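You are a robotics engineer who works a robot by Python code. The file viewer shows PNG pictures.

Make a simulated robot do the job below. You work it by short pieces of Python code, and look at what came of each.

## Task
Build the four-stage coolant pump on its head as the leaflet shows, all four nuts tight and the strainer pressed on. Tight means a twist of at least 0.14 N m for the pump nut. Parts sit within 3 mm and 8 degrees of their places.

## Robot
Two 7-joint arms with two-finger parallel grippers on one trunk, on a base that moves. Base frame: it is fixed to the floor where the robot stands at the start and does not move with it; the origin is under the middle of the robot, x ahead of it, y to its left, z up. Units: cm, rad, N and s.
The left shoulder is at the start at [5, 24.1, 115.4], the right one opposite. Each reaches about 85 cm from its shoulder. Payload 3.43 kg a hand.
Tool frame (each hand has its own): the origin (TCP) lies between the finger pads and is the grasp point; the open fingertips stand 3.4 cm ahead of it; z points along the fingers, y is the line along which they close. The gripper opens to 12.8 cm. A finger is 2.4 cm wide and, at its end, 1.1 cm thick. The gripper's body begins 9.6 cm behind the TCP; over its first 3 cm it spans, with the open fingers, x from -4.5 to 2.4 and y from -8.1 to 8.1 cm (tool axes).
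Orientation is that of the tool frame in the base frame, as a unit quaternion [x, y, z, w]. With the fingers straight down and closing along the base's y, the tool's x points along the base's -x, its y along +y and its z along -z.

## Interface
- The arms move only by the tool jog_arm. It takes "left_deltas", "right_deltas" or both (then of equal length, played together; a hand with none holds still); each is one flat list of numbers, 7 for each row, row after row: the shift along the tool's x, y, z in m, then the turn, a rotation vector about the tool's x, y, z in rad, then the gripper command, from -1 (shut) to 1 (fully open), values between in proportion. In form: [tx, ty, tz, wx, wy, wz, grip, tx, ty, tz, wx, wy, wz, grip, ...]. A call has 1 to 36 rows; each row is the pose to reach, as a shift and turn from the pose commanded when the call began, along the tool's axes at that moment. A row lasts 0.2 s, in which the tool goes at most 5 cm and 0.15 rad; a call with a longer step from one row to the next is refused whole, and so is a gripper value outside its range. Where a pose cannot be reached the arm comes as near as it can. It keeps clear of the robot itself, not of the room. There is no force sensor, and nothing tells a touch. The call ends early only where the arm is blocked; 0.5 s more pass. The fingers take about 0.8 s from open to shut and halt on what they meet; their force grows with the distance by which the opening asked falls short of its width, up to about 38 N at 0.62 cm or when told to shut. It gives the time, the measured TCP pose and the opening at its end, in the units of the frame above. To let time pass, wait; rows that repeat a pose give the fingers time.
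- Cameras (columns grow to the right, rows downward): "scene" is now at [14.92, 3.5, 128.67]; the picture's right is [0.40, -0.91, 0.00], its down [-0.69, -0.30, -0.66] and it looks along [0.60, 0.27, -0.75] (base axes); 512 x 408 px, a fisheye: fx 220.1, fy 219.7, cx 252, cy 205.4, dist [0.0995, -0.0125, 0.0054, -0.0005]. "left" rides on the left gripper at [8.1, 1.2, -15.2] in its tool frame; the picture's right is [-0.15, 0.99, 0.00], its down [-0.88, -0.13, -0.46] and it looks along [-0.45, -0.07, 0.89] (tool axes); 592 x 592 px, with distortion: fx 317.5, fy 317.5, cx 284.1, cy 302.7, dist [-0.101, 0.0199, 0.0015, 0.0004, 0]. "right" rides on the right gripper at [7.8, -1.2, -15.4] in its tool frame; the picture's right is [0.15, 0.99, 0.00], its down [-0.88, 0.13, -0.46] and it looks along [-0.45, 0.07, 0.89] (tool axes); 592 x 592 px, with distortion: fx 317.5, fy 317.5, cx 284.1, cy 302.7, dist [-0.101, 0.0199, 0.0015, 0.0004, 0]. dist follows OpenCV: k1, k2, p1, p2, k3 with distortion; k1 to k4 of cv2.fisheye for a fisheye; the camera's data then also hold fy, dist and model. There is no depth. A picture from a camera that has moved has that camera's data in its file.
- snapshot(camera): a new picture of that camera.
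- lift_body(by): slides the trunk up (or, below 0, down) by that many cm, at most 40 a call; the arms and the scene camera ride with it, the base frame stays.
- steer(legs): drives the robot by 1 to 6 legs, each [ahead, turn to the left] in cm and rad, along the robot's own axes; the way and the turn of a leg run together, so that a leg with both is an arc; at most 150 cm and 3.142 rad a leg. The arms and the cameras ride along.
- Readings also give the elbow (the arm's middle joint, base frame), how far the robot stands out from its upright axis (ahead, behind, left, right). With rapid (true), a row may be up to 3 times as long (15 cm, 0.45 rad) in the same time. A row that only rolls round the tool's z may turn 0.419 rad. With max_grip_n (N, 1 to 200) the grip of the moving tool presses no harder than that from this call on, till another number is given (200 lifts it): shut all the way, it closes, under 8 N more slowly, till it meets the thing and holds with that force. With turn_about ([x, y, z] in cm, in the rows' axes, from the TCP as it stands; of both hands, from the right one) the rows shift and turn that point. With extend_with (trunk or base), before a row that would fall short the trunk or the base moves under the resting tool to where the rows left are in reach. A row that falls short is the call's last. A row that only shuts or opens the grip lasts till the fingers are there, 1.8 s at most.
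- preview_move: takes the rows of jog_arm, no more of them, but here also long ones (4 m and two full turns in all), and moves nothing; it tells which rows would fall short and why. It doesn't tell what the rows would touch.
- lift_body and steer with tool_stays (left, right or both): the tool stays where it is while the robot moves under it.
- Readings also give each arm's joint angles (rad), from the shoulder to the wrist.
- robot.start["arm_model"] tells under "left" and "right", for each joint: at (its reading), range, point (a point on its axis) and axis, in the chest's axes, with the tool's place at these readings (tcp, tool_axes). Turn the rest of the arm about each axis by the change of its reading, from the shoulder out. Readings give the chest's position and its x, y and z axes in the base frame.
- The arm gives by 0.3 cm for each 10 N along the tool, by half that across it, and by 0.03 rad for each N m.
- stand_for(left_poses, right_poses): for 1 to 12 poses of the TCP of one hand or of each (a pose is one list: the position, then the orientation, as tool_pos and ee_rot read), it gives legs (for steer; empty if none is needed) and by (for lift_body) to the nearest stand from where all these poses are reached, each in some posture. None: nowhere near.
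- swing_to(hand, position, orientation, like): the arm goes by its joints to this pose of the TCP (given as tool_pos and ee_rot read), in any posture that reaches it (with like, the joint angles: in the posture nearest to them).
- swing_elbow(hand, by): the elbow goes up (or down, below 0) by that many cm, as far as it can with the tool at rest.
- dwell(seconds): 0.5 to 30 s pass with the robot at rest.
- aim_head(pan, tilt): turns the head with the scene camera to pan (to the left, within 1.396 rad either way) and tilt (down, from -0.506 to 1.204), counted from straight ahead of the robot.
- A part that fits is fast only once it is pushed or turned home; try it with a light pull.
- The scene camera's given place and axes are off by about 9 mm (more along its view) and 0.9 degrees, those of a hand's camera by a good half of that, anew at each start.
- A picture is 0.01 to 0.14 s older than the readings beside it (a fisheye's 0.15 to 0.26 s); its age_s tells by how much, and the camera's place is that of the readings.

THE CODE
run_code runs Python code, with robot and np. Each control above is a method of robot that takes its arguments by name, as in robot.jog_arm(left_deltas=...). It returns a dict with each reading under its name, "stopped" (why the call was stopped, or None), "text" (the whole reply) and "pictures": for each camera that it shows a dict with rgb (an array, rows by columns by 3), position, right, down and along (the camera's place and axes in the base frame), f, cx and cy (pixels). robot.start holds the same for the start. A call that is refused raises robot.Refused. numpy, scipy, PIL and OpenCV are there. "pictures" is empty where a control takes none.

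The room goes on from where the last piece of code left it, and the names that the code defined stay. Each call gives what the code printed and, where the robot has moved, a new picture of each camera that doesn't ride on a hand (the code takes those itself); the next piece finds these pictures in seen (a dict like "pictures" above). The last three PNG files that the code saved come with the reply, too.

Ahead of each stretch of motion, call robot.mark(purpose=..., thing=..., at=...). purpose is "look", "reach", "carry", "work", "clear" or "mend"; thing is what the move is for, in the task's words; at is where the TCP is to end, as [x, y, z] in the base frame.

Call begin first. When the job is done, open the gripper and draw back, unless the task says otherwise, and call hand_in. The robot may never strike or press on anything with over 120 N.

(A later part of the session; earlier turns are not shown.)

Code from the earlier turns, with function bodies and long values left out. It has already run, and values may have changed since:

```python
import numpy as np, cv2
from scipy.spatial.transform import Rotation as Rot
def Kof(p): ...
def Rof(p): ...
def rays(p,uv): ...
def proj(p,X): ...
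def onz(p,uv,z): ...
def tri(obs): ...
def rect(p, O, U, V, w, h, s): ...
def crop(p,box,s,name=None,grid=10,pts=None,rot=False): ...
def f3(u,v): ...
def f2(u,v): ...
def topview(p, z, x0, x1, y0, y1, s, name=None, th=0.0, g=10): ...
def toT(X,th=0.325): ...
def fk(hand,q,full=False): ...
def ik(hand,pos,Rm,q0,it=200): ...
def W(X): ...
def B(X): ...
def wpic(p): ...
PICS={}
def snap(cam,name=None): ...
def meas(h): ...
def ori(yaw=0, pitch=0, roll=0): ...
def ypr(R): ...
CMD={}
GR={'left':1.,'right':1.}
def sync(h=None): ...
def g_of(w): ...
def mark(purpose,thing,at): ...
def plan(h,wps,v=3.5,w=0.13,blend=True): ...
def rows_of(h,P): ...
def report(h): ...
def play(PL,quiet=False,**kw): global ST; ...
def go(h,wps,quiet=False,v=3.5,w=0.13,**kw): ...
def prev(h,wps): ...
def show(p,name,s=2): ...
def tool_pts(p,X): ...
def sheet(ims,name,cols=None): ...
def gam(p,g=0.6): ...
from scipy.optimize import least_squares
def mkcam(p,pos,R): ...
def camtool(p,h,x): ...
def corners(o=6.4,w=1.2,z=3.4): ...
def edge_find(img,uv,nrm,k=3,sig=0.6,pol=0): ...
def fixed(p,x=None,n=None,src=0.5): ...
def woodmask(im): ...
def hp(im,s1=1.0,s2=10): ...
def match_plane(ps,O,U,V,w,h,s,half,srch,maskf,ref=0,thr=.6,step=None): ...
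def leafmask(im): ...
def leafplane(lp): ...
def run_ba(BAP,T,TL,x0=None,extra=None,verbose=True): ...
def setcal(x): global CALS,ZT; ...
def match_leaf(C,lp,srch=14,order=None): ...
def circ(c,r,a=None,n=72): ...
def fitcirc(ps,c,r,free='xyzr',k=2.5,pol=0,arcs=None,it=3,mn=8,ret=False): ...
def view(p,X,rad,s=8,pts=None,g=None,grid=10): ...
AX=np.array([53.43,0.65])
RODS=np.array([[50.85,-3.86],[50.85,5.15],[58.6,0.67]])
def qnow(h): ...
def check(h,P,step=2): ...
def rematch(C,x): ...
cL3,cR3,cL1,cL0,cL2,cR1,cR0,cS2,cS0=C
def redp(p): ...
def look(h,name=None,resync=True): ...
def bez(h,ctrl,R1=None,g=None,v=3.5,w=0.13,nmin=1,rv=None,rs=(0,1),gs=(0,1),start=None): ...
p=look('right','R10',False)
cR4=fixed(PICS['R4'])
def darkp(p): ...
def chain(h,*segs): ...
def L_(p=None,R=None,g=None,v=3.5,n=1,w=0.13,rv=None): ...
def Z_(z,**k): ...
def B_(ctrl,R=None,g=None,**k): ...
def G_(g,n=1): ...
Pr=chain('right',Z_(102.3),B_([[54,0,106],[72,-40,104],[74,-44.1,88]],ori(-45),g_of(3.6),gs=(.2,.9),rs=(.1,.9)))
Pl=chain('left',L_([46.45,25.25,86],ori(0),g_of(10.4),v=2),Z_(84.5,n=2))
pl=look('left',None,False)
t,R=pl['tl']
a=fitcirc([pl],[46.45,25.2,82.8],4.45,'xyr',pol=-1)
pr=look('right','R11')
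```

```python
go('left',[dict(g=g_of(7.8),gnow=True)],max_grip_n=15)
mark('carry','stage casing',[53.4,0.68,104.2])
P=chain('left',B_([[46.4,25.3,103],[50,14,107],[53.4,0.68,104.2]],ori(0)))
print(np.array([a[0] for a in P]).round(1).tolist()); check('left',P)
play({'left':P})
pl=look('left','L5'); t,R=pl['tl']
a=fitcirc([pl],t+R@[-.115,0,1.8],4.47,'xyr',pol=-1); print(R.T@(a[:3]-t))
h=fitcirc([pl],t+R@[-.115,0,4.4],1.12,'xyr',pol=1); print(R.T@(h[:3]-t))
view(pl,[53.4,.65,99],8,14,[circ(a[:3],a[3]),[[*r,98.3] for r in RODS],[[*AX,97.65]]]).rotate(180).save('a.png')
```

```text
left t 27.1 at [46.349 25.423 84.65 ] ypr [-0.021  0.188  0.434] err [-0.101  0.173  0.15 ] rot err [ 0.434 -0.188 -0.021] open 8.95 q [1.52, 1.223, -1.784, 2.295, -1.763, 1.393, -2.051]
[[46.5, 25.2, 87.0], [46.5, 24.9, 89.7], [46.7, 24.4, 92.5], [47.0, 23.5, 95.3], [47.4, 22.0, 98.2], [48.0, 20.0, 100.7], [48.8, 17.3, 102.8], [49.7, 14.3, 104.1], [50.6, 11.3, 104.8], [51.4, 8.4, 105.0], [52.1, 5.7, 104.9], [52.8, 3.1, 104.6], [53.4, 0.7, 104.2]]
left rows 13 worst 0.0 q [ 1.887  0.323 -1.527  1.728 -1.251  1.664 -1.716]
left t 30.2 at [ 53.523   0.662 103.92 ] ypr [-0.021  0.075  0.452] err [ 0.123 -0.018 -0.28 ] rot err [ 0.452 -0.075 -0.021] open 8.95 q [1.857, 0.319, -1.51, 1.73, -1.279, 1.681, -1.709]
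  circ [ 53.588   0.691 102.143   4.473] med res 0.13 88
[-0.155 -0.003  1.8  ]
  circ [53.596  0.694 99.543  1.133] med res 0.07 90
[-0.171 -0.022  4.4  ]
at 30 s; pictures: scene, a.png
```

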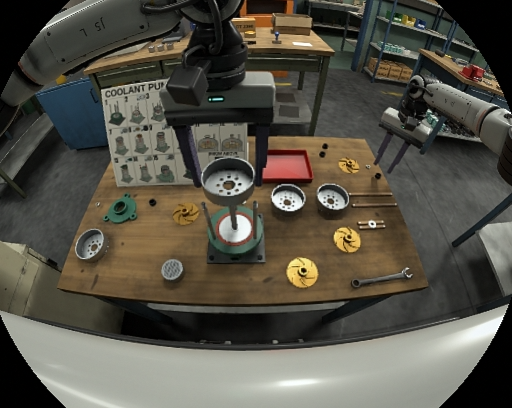

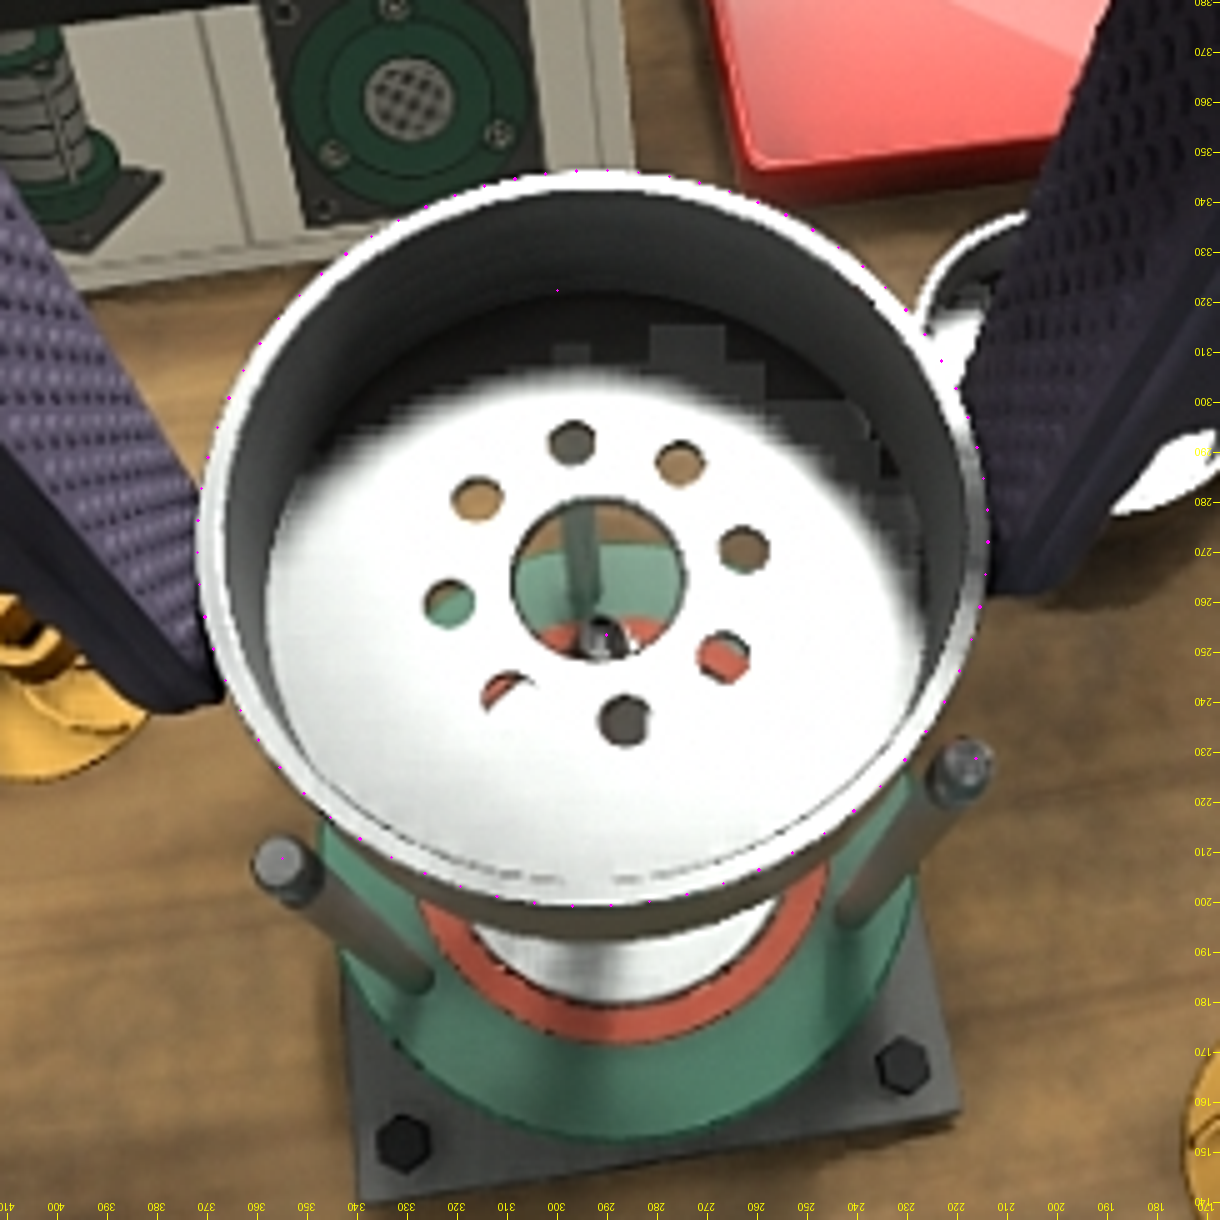

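```python
def sil(p,xy,r,zs):
    d=np.array(xy)-p['position'][:2]; L=np.linalg.norm(d); d=d/L; n=np.array([-d[1],d[0]]); s=r/L; c=np.sqrt(1-s*s)
    return [np.c_[np.tile(xy+r*(sg*c*n-s*d),(len(zs),1)),zs] for sg in(1,-1)]
def inview(p,uv):
    ok=(uv[:,0]>4)&(uv[:,0]<p['rgb'].shape[1]-5)&(uv[:,1]>4)&(uv[:,1]<p['rgb'].shape[0]-5)
    if p['cam']=='left': ok&=uv[:,1]<392-(uv[:,0]-290)*0.105-8
    if p['cam']=='right': ok&=uv[:,1]<408+(uv[:,0]-290)*0.12-8
    return ok
def rodfit(p,zr=(87,96),rods=(0,1),r=0.4,free_r=False,k=3,each=False,d0=(0,0),quiet=False):
    x=np.array([d0[0],d0[1],r]); zs=np.arange(zr[0],zr[1],.15)
    def pts(x): return np.vstack([a for i in rods for a in sil(p,RODS[i]+x[:2],x[2],zs)])
    for it in range(3):
        X=pts(x); uv=proj(p,X); t=proj(p,X+[0,0,.02])-uv; t/=np.linalg.norm(t,axis=1,keepdims=True); n=np.c_[-t[:,1],t[:,0]]
        e,m=edge_find(p['rgb'],uv,n,k); ok=(m>7)&inview(p,uv)
        f=lambda y:np.r_[((proj(p,pts(y))-e)*n).sum(1)[ok],(y[2]-r)*(1 if free_r else 1e3)]
        s=least_squares(f,x,loss='cauchy',f_scale=.3); x=s.x; k=max(1.5,k*.6)
    if not quiet: print('  rods d',x,'res',round(float(np.median(abs(s.fun))),2),ok.sum(),'-> axis',AX+x[:2])
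    p['dbg']=pts(x)[ok]
    return x[:2]
for nm,zr in (('R7',(86,96)),('R8',(86,92)),('R9',(86,91)),('L5',(86,96))):
    q=fixed(PICS[nm]); print(nm); rodfit(q,zr,free_r=True)
    print(fitcirc([redp(q)],[53.5,.7,84.95],4.5,'xy',pol=-1,arcs=[[(140,220)]]) if nm=='L5' else '')
q=fixed(PICS['R10']); rodfit(q,(86,91),free_r=True)
```

```text
R7
  rods d [ 0.052 -0.061  0.375] res 0.1 267 -> axis [53.482  0.589]

R8
  rods d [0.135 0.055 0.392] res 0.1 137 -> axis [53.565  0.705]

R9
  rods d [0.107 0.1   0.392] res 0.11 125 -> axis [53.537  0.75 ]

L5
  rods d [-0.037  0.076  0.378] res 0.15 268 -> axis [53.393  0.726]
  circ [53.453  0.705 84.95   4.5  ] med res 0.06 27
[53.453  0.705 84.95   4.5  ]
  rods d [0.094 0.105 0.391] res 0.13 128 -> axis [53.524  0.755]
at 30 s; pictures: none, as the robot has not moved
```

```python
CA=np.array([-0.16,-0.01,1.8])
ax=AX+rodfit(pl,(86,96))
R0_=ori(0)
def tcp_for(center,off,R): return np.array(center,float)-R@np.array(off)
tp=tcp_for([*ax,84.95+2.8+0.6],CA,R0_); print(tp)
mark('carry','stage casing',tp-[0,0,.6])
play({'left':chain('left',L_([tp[0],tp[1],103.2],R0_),L_(tp,v=2.5))})
pl=look('left','L6'); t,R=pl['tl']
a=fitcirc([pl],t+R@CA,4.47,'xyr',pol=-1); print(R.T@(a[:3]-t))
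ax=AX+rodfit(pl,(86,92))
view(pl,[53.4,.65,87],8,14,[pl['dbg']]).rotate(180).save('a.png')
```

```text
rods d [-0.037  0.076  0.378] res 0.15 268 -> axis [53.393  0.726]
[53.233  0.736 90.15 ]
left t 31.9 at [53.368  0.705 90.39 ] ypr [-0.021 -0.019 -0.113] err [ 0.135 -0.032  0.24 ] rot err [-0.113  0.019 -0.021] open 8.95 q [1.648, 0.335, -1.695, 1.819, -1.525, 1.456, -1.665]
  circ [53.529  0.67  88.57   4.473] med res 0.17 83
[-0.15 -0.01  1.8 ]
  rods d [0.107 0.116 0.393] res 0.11 138 -> axis [53.537  0.766]
at 32 s; pictures: scene, a.png
```

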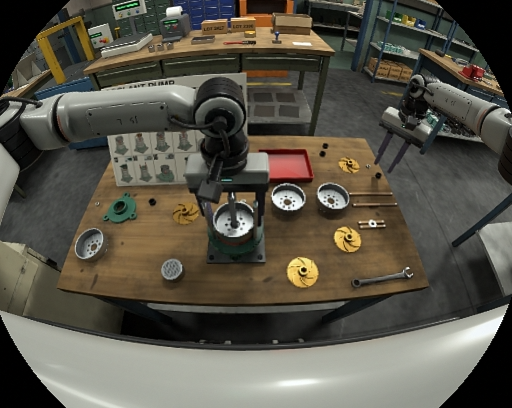

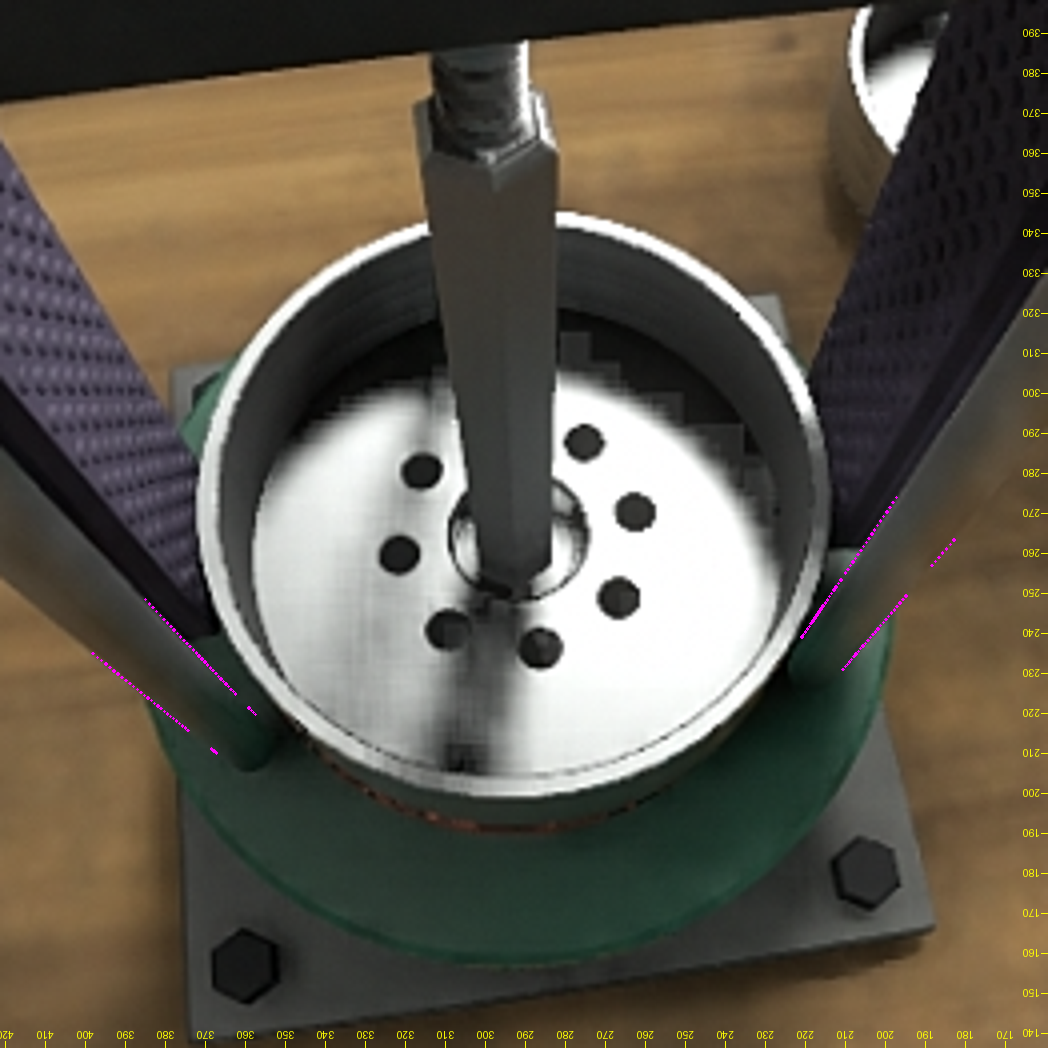

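```python
t=CMD['left'][0]
play({'left':chain('left',L_(t+[0.01,0.1,-0.88],n=2))})
pl=look('left',None,False); t,R=pl['tl']
a=fitcirc([pl],t+R@CA,4.47,'xyz',pol=-1); print(R.T@(a[:3]-t)); rodfit(pl,(86,91))
mark('clear','stage casing',[53.4,0.7,103])
play({'left':chain('left',G_(g_of(10.2)))})
pl=look('left','L7',False); t,R=pl['tl']
a=fitcirc([pl],t+R@CA,4.47,'xyz',pol=-1); print(R.T@(a[:3]-t)); rodfit(pl,(86,91))
view(pl,[53.4,.65,87],8,14,[pl['dbg']]).rotate(180).save('a.png')
```

```text
left t 32.6 at [53.44   0.669 89.66 ] ypr [-0.021  0.132  0.094] err [ 0.049 -0.115  0.17 ] rot err [ 0.225 -0.221 -0.096] open 8.95 q [1.637, 0.332, -1.703, 1.817, -1.539, 1.449, -1.663]
  circ [53.474  0.603 87.942  4.47 ] med res 0.13 84
[-0.143 -0.007  1.781]
  rods d [0.068 0.028 0.394] res 0.11 122 -> axis [53.498  0.678]
left t 33.5 at [53.236  0.782 89.44 ] ypr [ 0.093  0.075 -0.245] err [-0.156 -0.002 -0.05 ] rot err [-0.115 -0.165  0.017] open 10.17 q [1.63, 0.339, -1.707, 1.822, -1.546, 1.438, -1.665]
  circ [53.406  0.652 87.969  4.47 ] med res 0.08 83
[-0.146 -0.041  1.463]
  rods d [-0.009  0.08   0.4  ] res 0.16 118 -> axis [53.421  0.73 ]
at 34 s; pictures: scene, a.png
```

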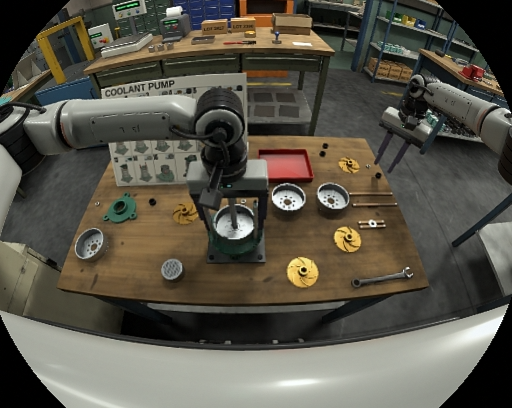

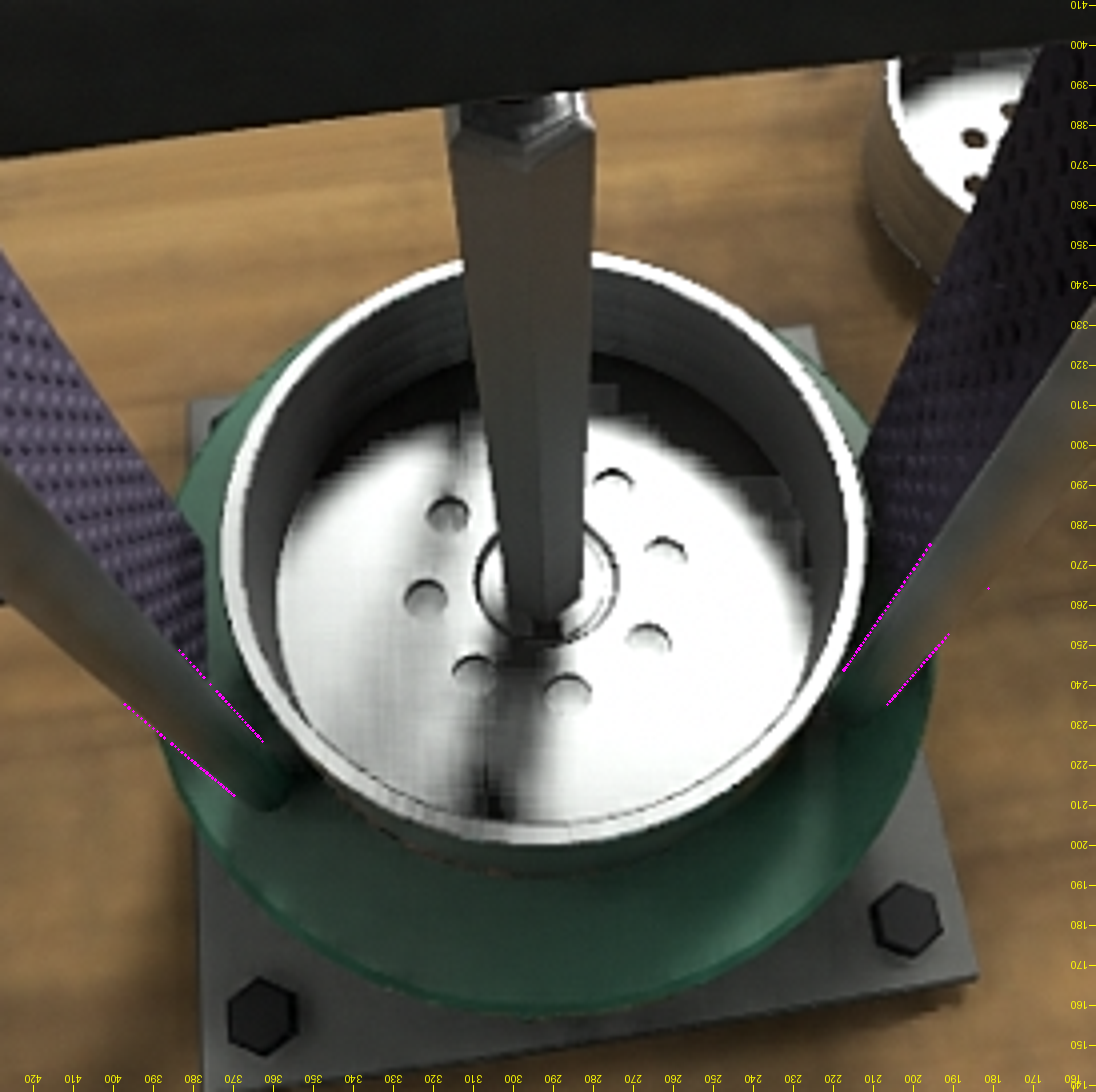

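```python
def loc(p,zr,**k):
    """picture shifted so that the pump is at its model place"""
    d=rodfit(p,zr,quiet=True,**k); q=dict(p); q['position']=p['position']-[*d,0]; q['tl']=(p['tl'][0]-[*d,0],p['tl'][1]); q['d']=d; return q
qL6=loc(fixed(PICS['L6']),(86,92)); qR7=loc(fixed(PICS['R7']),(86,96)); qR8=loc(fixed(PICS['R8']),(86,92)); qR10=loc(fixed(PICS['R10']),(86,91)); qL7=loc(fixed(PICS['L7']),(86,91))
def hexpts(c,rc,a0,n=6):
    V=circ(c,rc,a0+60*np.arange(7)); return np.vstack([np.linspace(V[i],V[i+1],n,endpoint=False) for i in range(6)])
M=[hexpts([*AX,96.2],.69,0),circ([*AX,97.65],.38,n=24)]
sheet([view(q,[*AX,96.6],1.6,9,M,g=.6,grid=5) for q in (qL6,qR8,qR7)]+[view(qR10,[*AX,85.2],1.6,9,[hexpts([*AX,85.2],.69,0)],grid=5)],'a.png',2)
view(pr,[74,-44.1,80.6],2,9,g=.5,grid=5).save('b.png')
```

```text
at 34 s; pictures: a.png, b.png
```

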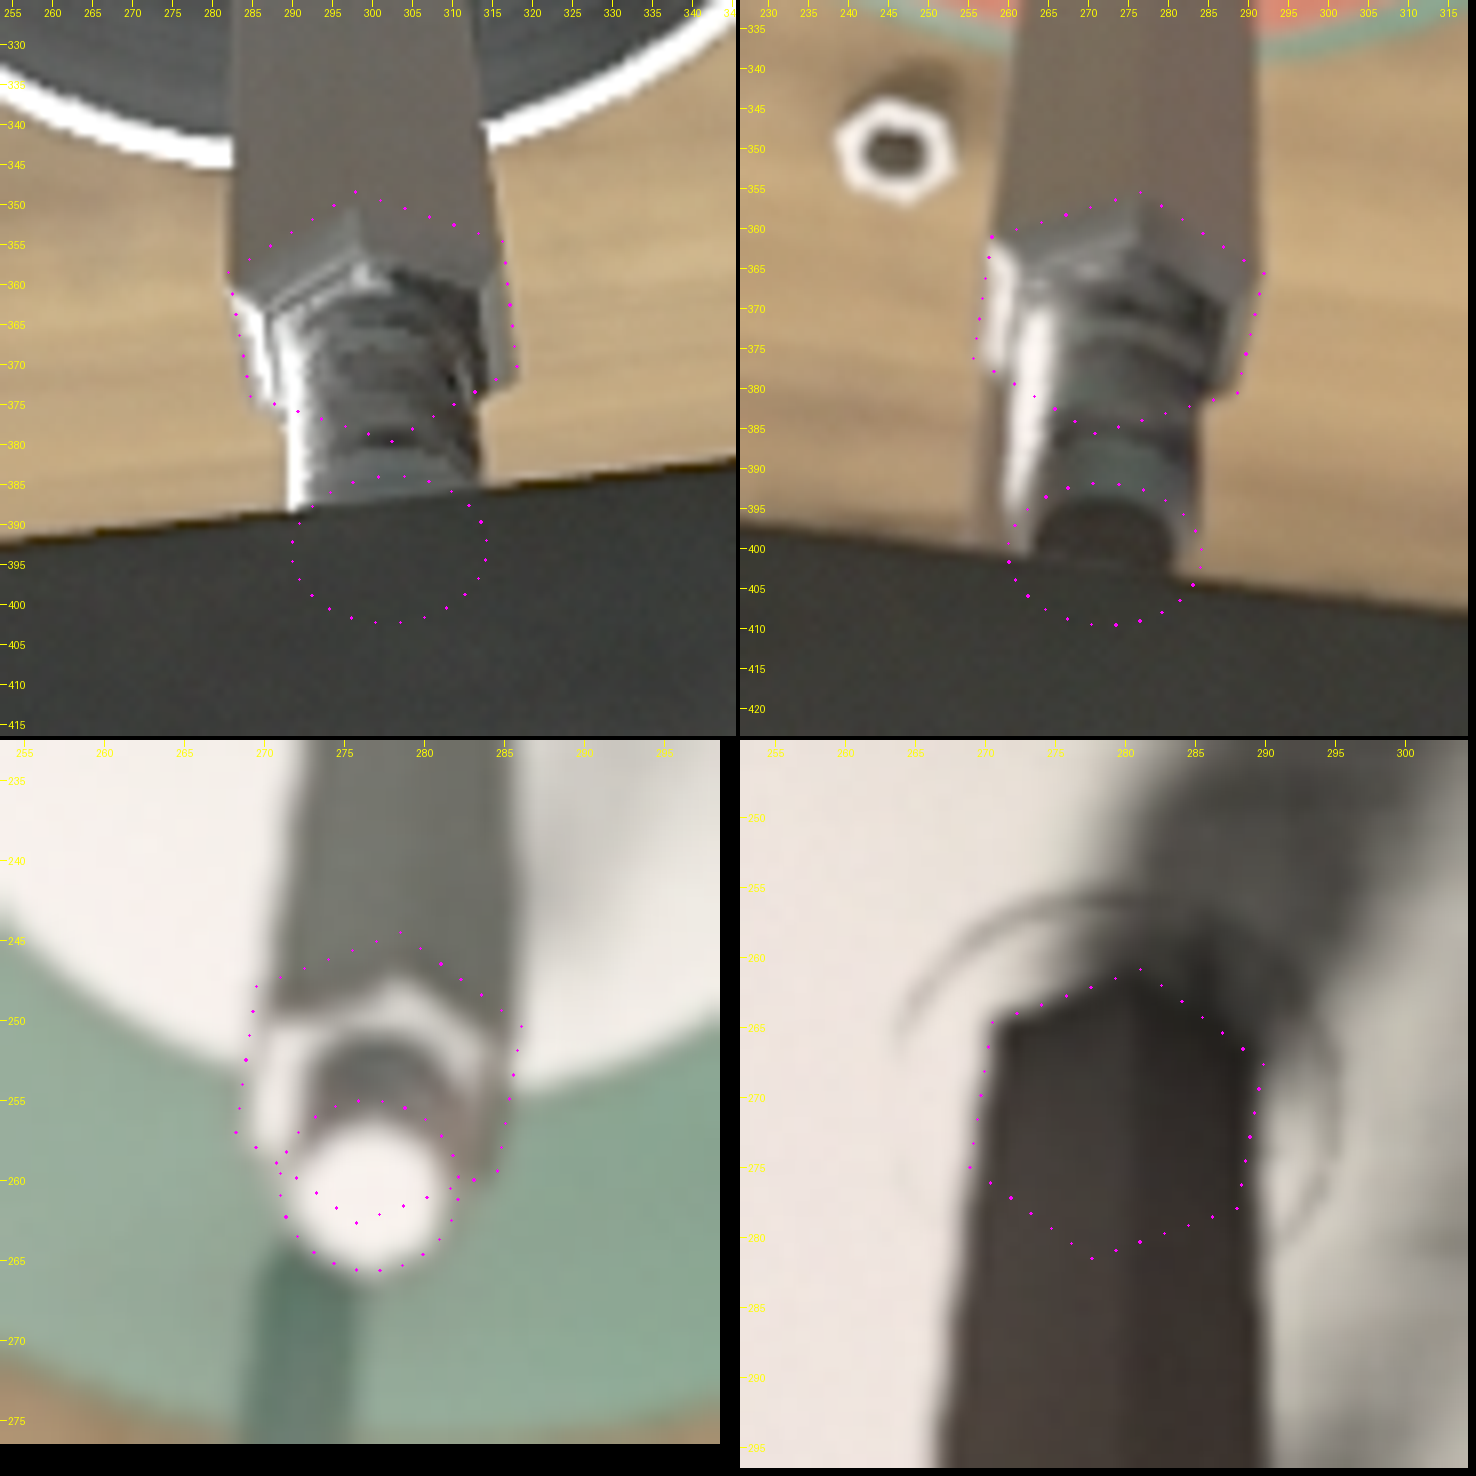

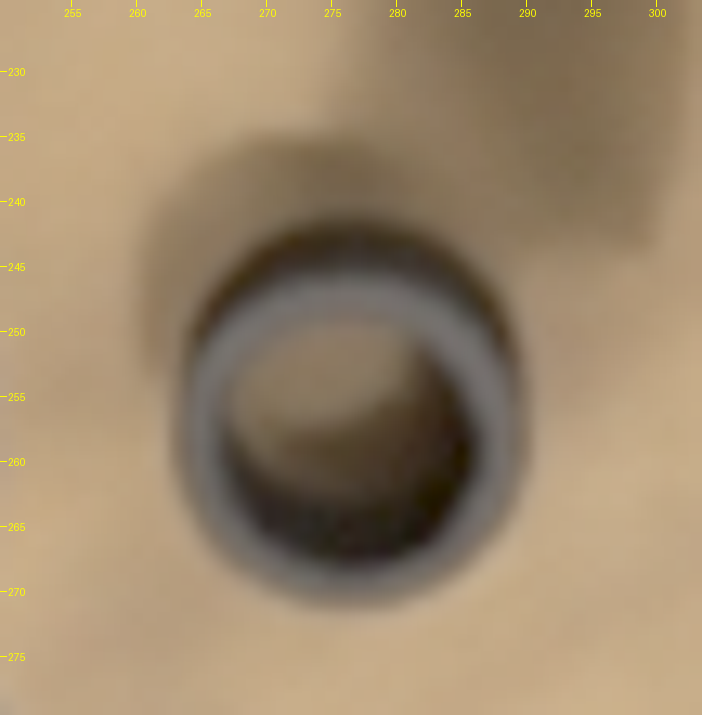

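```python
def viewaz(p,c): 
    d=np.array(c[:2])-p['position'][:2]; return np.degrees(np.arctan2(d[1],d[0]))
def fitcyl(p,c,r,z0,h,free=(0,1,2,3),k=3,it=4,pol=0,ri=None,pp=None,skip=None):
    """vertical cylinder silhouette (+ top bore): x=[cx,cy,r,h,ri,z0]"""
    x=np.array([c[0],c[1],r,h,ri or 0,z0]); az=viewaz(p,c); fr=list(free)
    a1=az+np.arange(-75,76,5.); a2=az+180+np.arange(-75,76,5.); a3=np.arange(0,360,6.)
    def pts(x,da=0,dr=0):
        o=[circ([x[0],x[1],x[5]+x[3]],x[2]+dr,a1+da),circ([x[0],x[1],x[5]],x[2]+dr,a2+da)]
        if ri: o.append(circ([x[0],x[1],x[5]+x[3]],x[4]-dr,a3+da))
        return np.vstack(o)
    for _ in range(it):
        uv=proj(p,pts(x)); t=proj(p,pts(x,.5))-uv; t/=np.linalg.norm(t,axis=1,keepdims=True); n=np.c_[-t[:,1],t[:,0]]
        n*=np.sign(((proj(p,pts(x,0,.02))-uv)*n).sum(1))[:,None]
        e,m=edge_find((pp or p)['rgb'],uv,n,k,pol=pol); ok=m>4
        def f(y):
            z=x.copy(); z[fr]=y; return ((proj(p,pts(z))-e)*n).sum(1)[ok]
        s=least_squares(f,x[fr],loss='cauchy',f_scale=.3); x[fr]=s.x; k=max(1.2,k*.7)
    print('  cyl',x,'res',round(float(np.median(abs(s.fun))),2)); p['dbg']=pts(x)
    return x
x1=fitcyl(pr,[74,-44.1],1.0,80,1.2,(0,1,2,3,4),ri=.76,pp=gam(pr,.5)); im1=view(pr,[74,-44.1,80.6],2,7,[pr['dbg']],g=.5,grid=5)
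x2=fitcyl(pr,[83.6,-27.2],1.0,80,1.2,(0,1,2,3,4),ri=.76,pp=gam(pr,.5)); im2=view(pr,[83.6,-27.2,80.6],2,7,[pr['dbg']],g=.5,grid=5)
x3=fitcyl(pr,[87.8,-29.2],1.0,80,1.2,(0,1,2,3,4),ri=.76,pp=gam(pr,.5))
def fithex(ps,c,rc,a0,free=(0,1,3,4),k=2.5,it=4,pol=1,quiet=False,sides=range(6),mn=8):
    x=np.r_[c,rc,a0].astype(float); fr=list(free); u=np.linspace(.2,.8,7)
    def pts(x,du=0,dr=0):
        V=circ(x[:3],x[3]+dr,x[4]+60*np.arange(7)); return np.vstack([V[i]+(V[i+1]-V[i])*(u+du)[:,None] for i in sides])
    for _ in range(it):
        E=[]
        for p in ps:
            uv=proj(p,pts(x)); t=proj(p,pts(x,.02))-uv; t/=np.linalg.norm(t,axis=1,keepdims=True); n=np.c_[-t[:,1],t[:,0]]
            n*=np.sign(((proj(p,pts(x,0,.02))-uv)*n).sum(1))[:,None]
            e,m=edge_find(p['rgb'],uv,n,k,pol=pol); E.append((e,n,m>mn,m))
        def f(y):
            z=x.copy(); z[fr]=y; return np.concatenate([((proj(p,pts(z))-e)*n).sum(1)[ok] for p,(e,n,ok,m) in zip(ps,E)]+[(y-x[fr])*1e-3])
        s=least_squares(f,x[fr],loss='cauchy',f_scale=.3); x[fr]=s.x; k=max(1.2,k*.7)
    res=float(np.mean(np.minimum(abs(s.fun),1))); x[4]=(x[4]+30)%60-30
    if not quiet: print('  hex',x,'res',round(res,2))
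    return x,res
def besthex(ps,c,rc,**k):
    r=[fithex(ps,c,rc,a,quiet=True,**k) for a in(0,15,30,45)]; x,res=min(r,key=lambda a:a[1]); print('  hex',x,'res',round(res,2)); return x
X,_=tri([(cR4,(520.5,242.5)),(pr,(591-343/2,591-692/2)),(cR3,(591-258/2,591-742/2))]); print(X,_)
hx=besthex([cR4,pr,cR3],X,.73,free=(0,1,2,3,4))
hub=fitcirc([cR4,pr,cR3],hx[:3],1.1,'xyr',pol=-1)
dk=fitcirc([cR4,pr,cR3],[hx[0],hx[1],80.15],3.6,'xyzr',pol=-1)
sheet([im1,im2,view(cR4,hx[:3],4.5,7,[hexpts(hx[:3],hx[3],hx[4]),circ(hub[:3],hub[3]),circ(dk[:3],dk[3])]),view(pr,hx[:3],4.5,7,[hexpts(hx[:3],hx[3],hx[4]),circ(hub[:3],hub[3]),circ(dk[:3],dk[3])])],'a.png',2)
```

```text
cyl [ 74.063 -44.241   0.86    1.      0.855  80.   ] res 0.25
  cyl [ 83.695 -27.181   0.818   1.393   0.795  80.   ] res 0.3
  cyl [ 88.035 -29.195   0.81    1.345   0.773  80.   ] res 0.28
[ 78.978 -35.46   81.552] [0.03, 0.02, 0.04]
  hex [ 78.992 -35.45   81.627   0.696 -19.434] res 0.32
  circ [ 78.966 -35.472  81.627   1.037] med res 0.28 188
  circ [ 78.979 -35.468  80.273   3.559] med res 0.28 251
at 34 s; pictures: a.png
```

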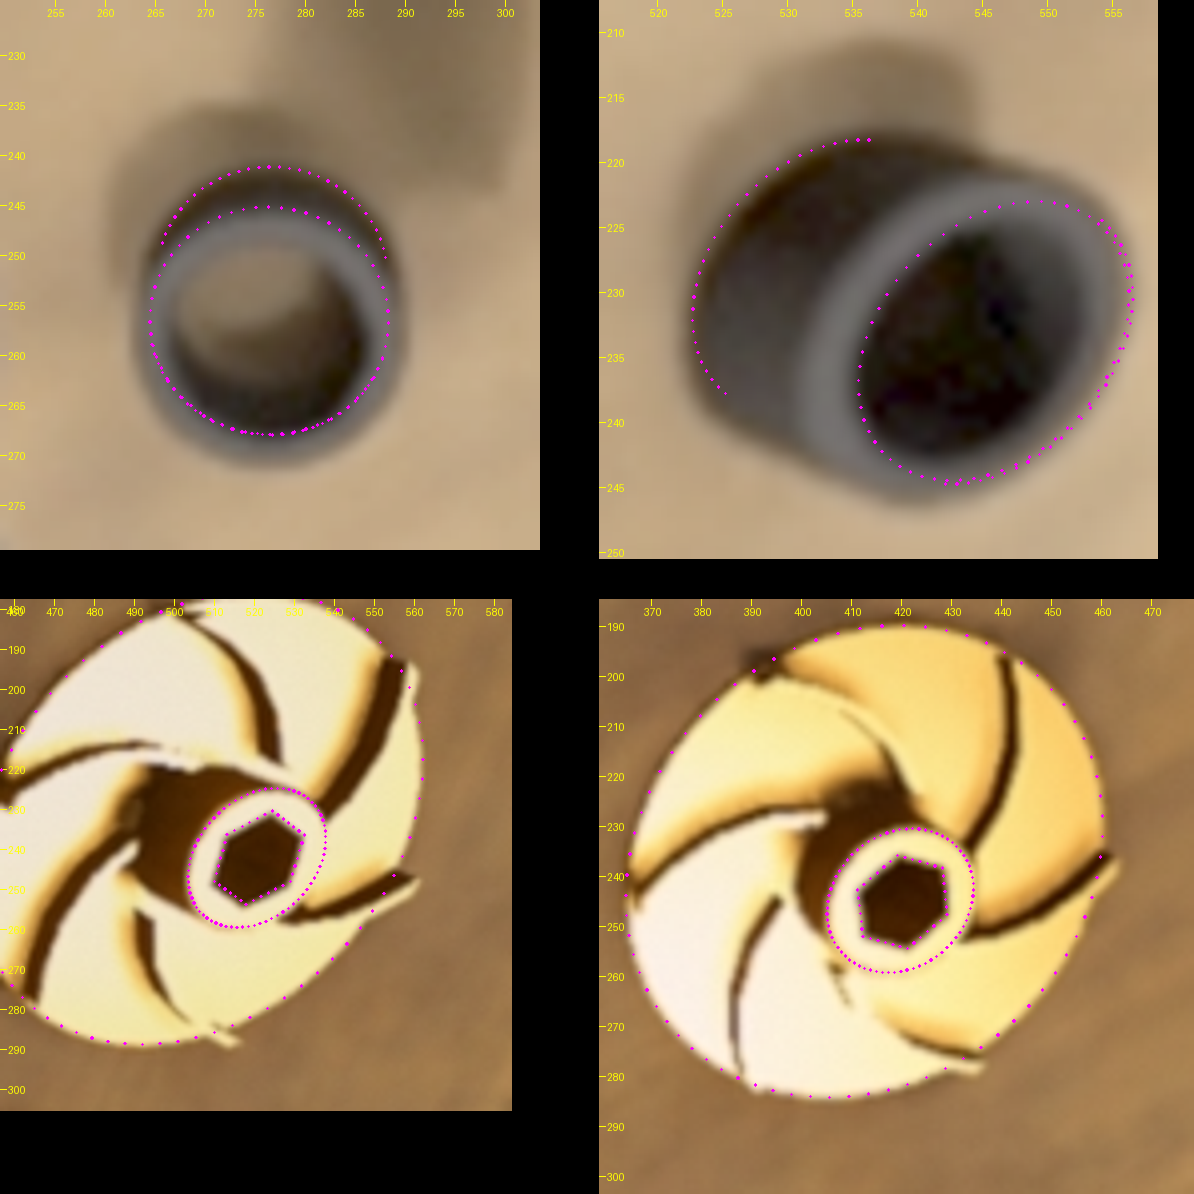

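```python
x1=fitcyl(pr,[74.05,-44.15],1.0,80,1.2,(0,1,2),pol=1,k=2); im1=view(pr,[74,-44.1,80.6],2,7,[pr['dbg']],g=.5,grid=5)
x2=fitcyl(pr,[83.65,-27.15],1.0,80,1.2,(0,1,2,3),pol=1,k=2); im2=view(pr,[83.6,-27.2,80.6],2,7,[pr['dbg']],g=.5,grid=5)
x3=fitcyl(pr,[87.95,-29.15],1.0,80,1.2,(0,1,2,3),pol=1,k=2)
fitcirc([gam(pr,.5)],[x1[0],x1[1],81.2],.75,'xyr',pol=1,k=1.5,arcs=[[(-45-70,-45+70)]])
print('vane tip',tri([(cR4,(516,288.5)),(pr,(436,278.5))]),tri([(cR4,(561.5,248)),(pr,(463.5,237.5))]))
sheet([im1,im2],'a.png')
```

```text
cyl [ 74.14  -44.296   0.962   1.2     0.     80.   ] res 0.07
  cyl [ 83.843 -27.118   0.985   1.043   0.     80.   ] res 0.1
  cyl [ 88.184 -29.166   0.981   1.034   0.     80.   ] res 0.09
  circ [ 74.144 -44.301  81.2     0.699] med res 0.05 47
vane tip (array([ 78.223, -36.822,  85.395]), [1.21, 1.21]) (array([ 77.214, -34.449,  86.541]), [0.3, 0.3])
at 34 s; pictures: a.png
```

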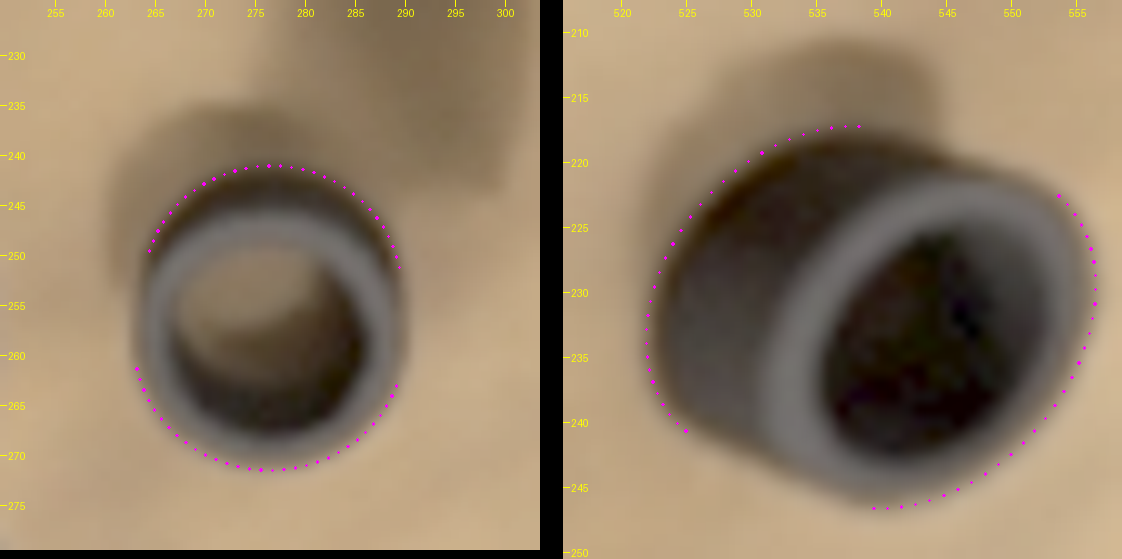

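```python
hL=besthex([cL3,cL1],[61.2,14.5,81.6],.71,free=(0,1,3,4))
def raycyl(p,uv,c,r):
    d=rays(p,uv)[0]; o=p['position']; a=d[:2]@d[:2]; b=2*d[:2]@(o[:2]-c[:2]); cc=(o[:2]-c[:2])@(o[:2]-c[:2])-r*r
    return [o+d*s for s in np.roots([a,b,cc])]
print(raycyl(cR4,(516,288.5),hx,3.5),raycyl(cR4,(561,248),hx,3.5))
yl=hL[4]; yl=yl+60 if yl<-15 else yl
pr=look('right'); x1=fitcyl(pr,[74.1,-44.25],.97,80,1.2,(0,1,2),pol=1,k=2)
tp=np.array([x1[0],x1[1],80.25+3.4])
Pr=chain('right',L_(tp+[0,0,1.3],ori(-45),g_of(3.2),v=1.5),L_(tp,n=2))
Pl=chain('left',Z_(102.3),B_([[54,1,105],[60,13,103],[hL[0],hL[1],89]],ori(yl),g_of(3.6),gs=(.2,1),rs=(.2,1)))
Pr=[(CMD['right'][0],CMD['right'][1],GR['right'])]*(len(Pl)-len(Pr))+Pr
check('left',Pl)
mark('reach','spacer',tp)
play({'right':Pr,'left':Pl})
pr=look('right',None,False); t,R=pr['tl']; x1=fitcyl(pr,x1,.97,80,1.2,(0,1,2),pol=1,k=2); print(R.T@([x1[0],x1[1],81.2]-t))
pl=look('left','L8'); hL=besthex([pl],hL[:3],.71)
sheet([view(pr,[74.1,-44.25,81],3,8,[pr['dbg']],g=.6),view(pl,hL[:3],4.5,8,[hexpts(hL[:3],hL[3],hL[4])])],'a.png')
```

```text
hex [60.987 14.653 81.6    0.709 21.943] res 0.09
[array([ 80.754, -38.474,  80.86 ]), array([ 75.727, -36.71 ,  86.515])] [array([ 82.492, -35.401,  80.797]), array([ 75.643, -34.434,  87.763])]
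  cyl [ 74.272 -44.301   0.96    1.2     0.     80.   ] res 0.07
left rows 12 worst 0.0 q [ 1.611  0.663 -1.71   1.711 -1.555  1.453 -1.713]
right t 36.9 at [ 74.163 -44.281  83.72 ] ypr [-45.034   0.112   0.026] err [-0.11  0.02  0.07] rot err [-0.061 -0.097 -0.034] open 3.25 q [1.567, 0.627, -1.976, 0.689, -1.253, 1.312, -2.335]
left t 36.9 at [60.803 14.605 88.92 ] ypr [21.95  -0.04  -0.107] err [-0.184 -0.048 -0.08 ] rot err [-0.115 -0.003  0.006] open 5.77 q [1.618, 0.668, -1.714, 1.723, -1.55, 1.45, -1.709]
  cyl [ 74.134 -44.292   0.96    1.2     0.     80.   ] res 0.12
[0.045 0.011 2.457]
  hex [60.971 14.676 81.6    0.718 21.421] res 0.08
at 38 s; pictures: scene, a.png
```

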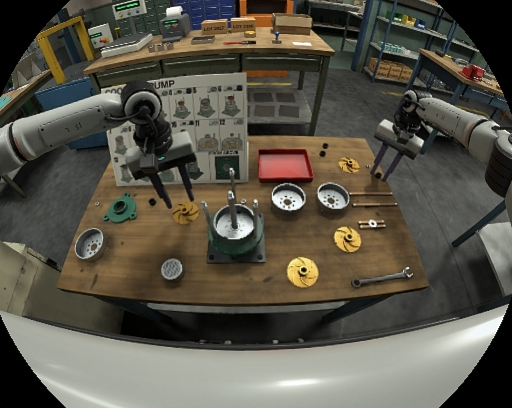

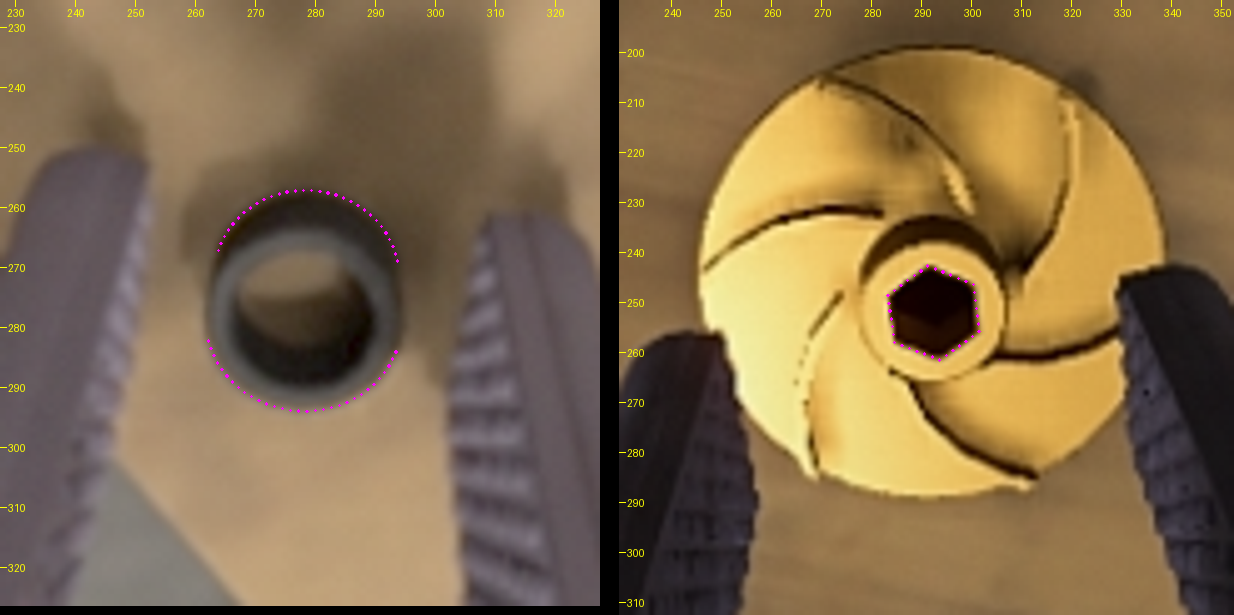

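```python
tp=np.array([hL[0],hL[1],80.98+3.4]); Rg=ori(hL[4])
mark('reach','impeller',tp)
play({'left':chain('left',L_(tp+[0,0,1.2],Rg,g_of(3.4),v=1.7),L_(tp,n=2)),'right':chain('right',G_(g_of(1.0)))},max_grip_n=15)
pl=look('left',None,False); t,R=pl['tl']; h2=besthex([pl],hL[:3],.71); print(R.T@(h2[:3]-t),h2[4]-ypr(R)[0])
pr=look('right',None,False); t,R=pr['tl']
sheet([view(pr,[74.1,-44.25,81],3,8,g=.6),view(pl,hL[:3],4.5,8,[hexpts(h2[:3],h2[3],h2[4])])],'a.png')
```

```text
left t 39.0 at [61.026 14.761 84.47 ] ypr [21.44   0.226  0.283] err [0.055 0.085 0.09 ] rot err [ 0.346 -0.107  0.019] open 3.35 q [1.538, 0.646, -1.752, 1.682, -1.625, 1.379, -1.723]
right t 39.0 at [ 74.172 -44.284  83.73 ] ypr [-45.034   0.112   0.026] err [-0.1    0.017  0.08 ] rot err [-0.061 -0.097 -0.034] open 1.9 q [1.567, 0.627, -1.976, 0.691, -1.253, 1.311, -2.335]
  hex [60.979 14.712 81.6    0.725 21.004] res 0.07
[0.065 0.02  2.793] -0.4328868832161099
at 39 s; pictures: scene, a.png
```

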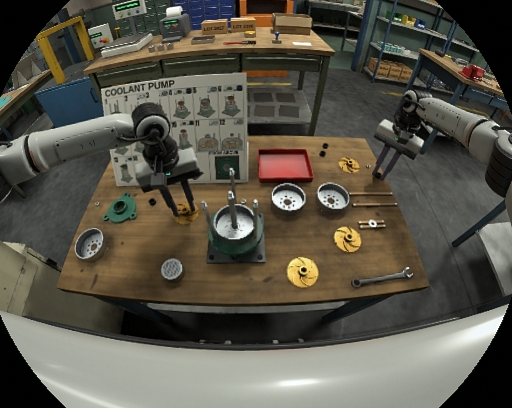

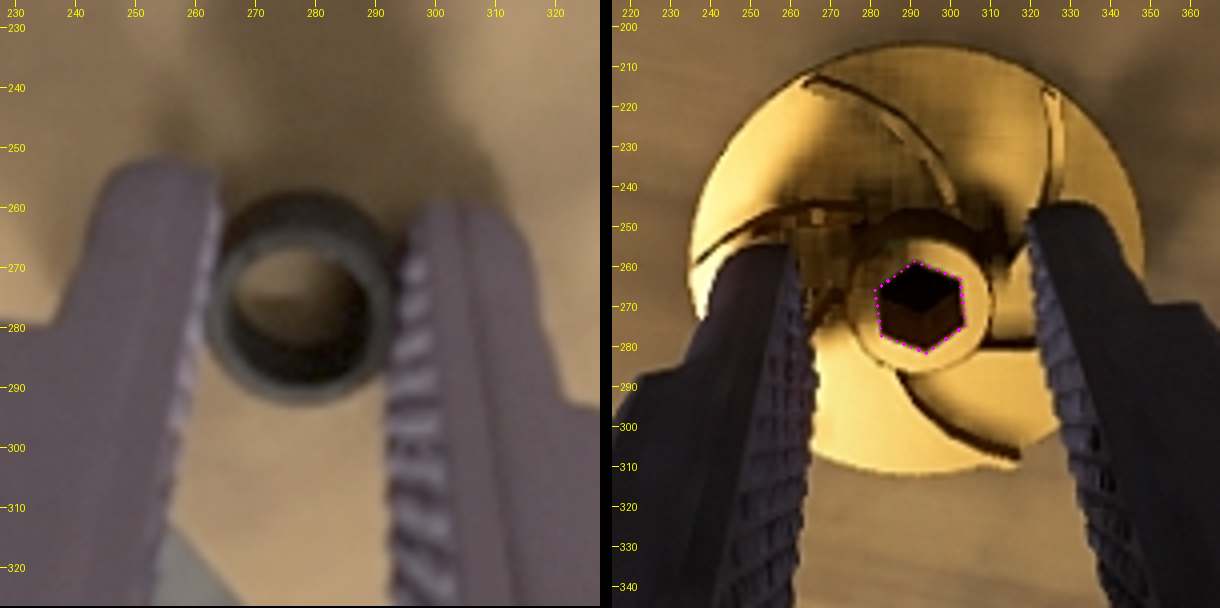

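```python
play({'left':chain('left',G_(g_of(1.0)))},max_grip_n=15)
SO=np.array([0.045,0.0,2.457])
tp=tcp_for([53.5,0.7,98.15+1.2],SO,ori(0)); print(tp)
Pr=chain('right',B_([[74,-44,100],[56,-12,110],[tp[0],tp[1],103.2]],ori(0)),L_(tp,n=2))
Pl=chain('left',B_([[61,14.7,92],[57,22,98]],ori(0),nmin=6))
print(np.array([a[0] for a in Pr]).round(1).tolist())
mark('carry','spacer',tp)
play({'right':Pr,'left':Pl})
pr=look('right','R12'); t,R=pr['tl']
ax=AX+rodfit(pr,(88.5,97))
c=t+R@SO
b=fitcirc([gam(pr,.5)],c,.7,'xyr',pol=1,k=1.5,arcs=[[(-70,70)]]); o=fitcirc([pr],c,.96,'xyr',pol=1,k=1.5,arcs=[[(-60,60)]])
print(c)
view(pr,c-[0,0,1],3,12,[circ(b[:3],b[3],n=24),circ(o[:3],o[3],n=24),hexpts([*ax,96.25],.69,0)],g=.6).rotate(180).save('a.png')
```

```text
left t 40.3 at [61.026 14.761 84.47 ] ypr [21.44   0.226  0.283] err [0.055 0.085 0.09 ] rot err [ 0.346 -0.107  0.019] open 2.12 q [1.538, 0.646, -1.752, 1.682, -1.625, 1.379, -1.723]
[ 53.545   0.7   101.807]
[[74.1, -44.0, 86.1], [73.6, -43.2, 88.5], [73.0, -42.0, 90.8], [72.1, -40.5, 92.9], [71.1, -38.6, 94.8], [69.9, -36.5, 96.6], [68.7, -34.1, 98.3], [67.3, -31.5, 99.8], [65.9, -28.8, 101.1], [64.5, -26.0, 102.3], [63.0, -23.1, 103.3], [61.6, -20.1, 104.1], [60.3, -17.2, 104.7], [59.0, -14.4, 105.1], [57.8, -11.6, 105.3], [56.7, -9.0, 105.4], [55.7, -6.4, 105.2], [54.8, -3.9, 104.8], [54.1, -1.6, 104.2], [53.5, 0.7, 103.2], [53.5, 0.7, 102.5], [53.5, 0.7, 101.8]]
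right t 45.1 at [ 53.397   0.79  101.73 ] ypr [-0.265 -0.113  0.019] err [-0.148  0.09  -0.077] rot err [ 0.019  0.113 -0.265] open 1.89 q [2.016, 0.127, -1.759, 1.607, -1.127, 1.438, -1.73]
left t 45.1 at [57.038 21.941 97.93 ] ypr [0.092 0.019 0.113] err [ 0.038 -0.059 -0.07 ] rot err [ 0.113 -0.019  0.092] open 2.12 q [1.775, 0.927, -1.63, 1.894, -1.422, 1.632, -2.171]
  rods d [ 0.102 -0.022  0.361] res 0.21 227 -> axis [53.532  0.628]
  circ [53.382  0.736 99.283  0.703] med res 0.09 46
  circ [53.335  0.752 99.283  0.977] med res 0.08 40
[53.388  0.776 99.283]
at 45 s; pictures: scene, a.png
```

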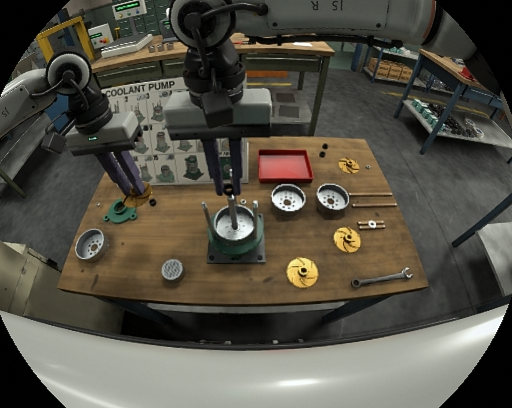

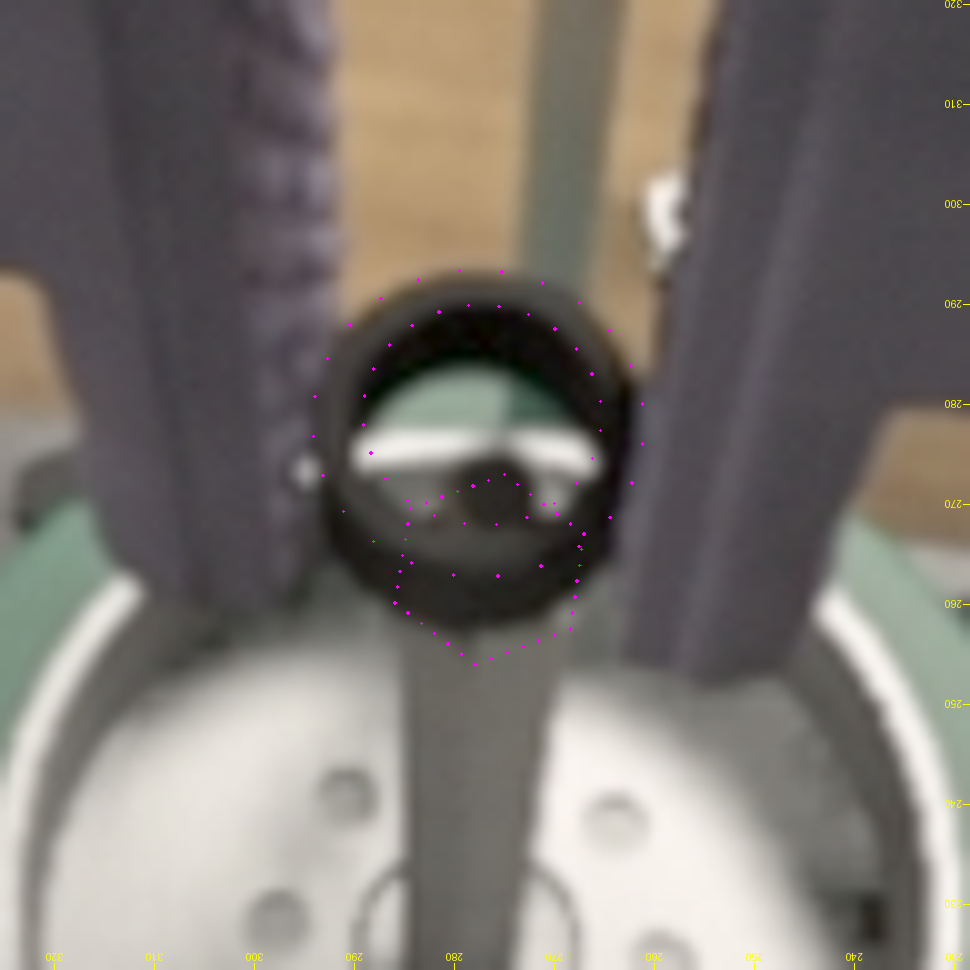

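```python
def spacer_c(p,off):
    t,R=p['tl']; c=t+R@off; az=viewaz(p,c)
    b=fitcirc([gam(p,.5)],c,.7,'xy',pol=1,k=1.5,arcs=[[(az-70,az+70)]],ret=True)
    return b[:3]
def step(h,d,R=None,n=1,v=2.5,**k):
    play({h:chain(h,L_(CMD[h][0]+np.array(d,float),R,n=n,v=v))},**k)
step('right',[0.15,-0.12,-1.35],ori(0),n=2)
pr=look('right','R13'); ax=AX+rodfit(pr,(88.5,97)); c=spacer_c(pr,SO); print('spacer',c,'off',c[:2]-ax)
view(pr,c-[0,0,1],3,12,[circ(c,.7,n=24),circ([*ax,97.7],.3,n=24),hexpts([*ax,96.25],.69,0)],g=.6).rotate(180).save('a.png')
```

```text
right t 46.0 at [ 53.558   0.703 100.53 ] ypr [ 0.206 -0.226  0.038] err [-0.035  0.05   0.14 ] rot err [0.038 0.226 0.205] open 1.89 q [1.993, 0.131, -1.775, 1.62, -1.152, 1.419, -1.735]
  rods d [0.124 0.1   0.364] res 0.12 224 -> axis [53.554  0.75 ]
spacer [53.578  0.652 97.985] off [ 0.024 -0.098]
at 46 s; pictures: scene, a.png
```

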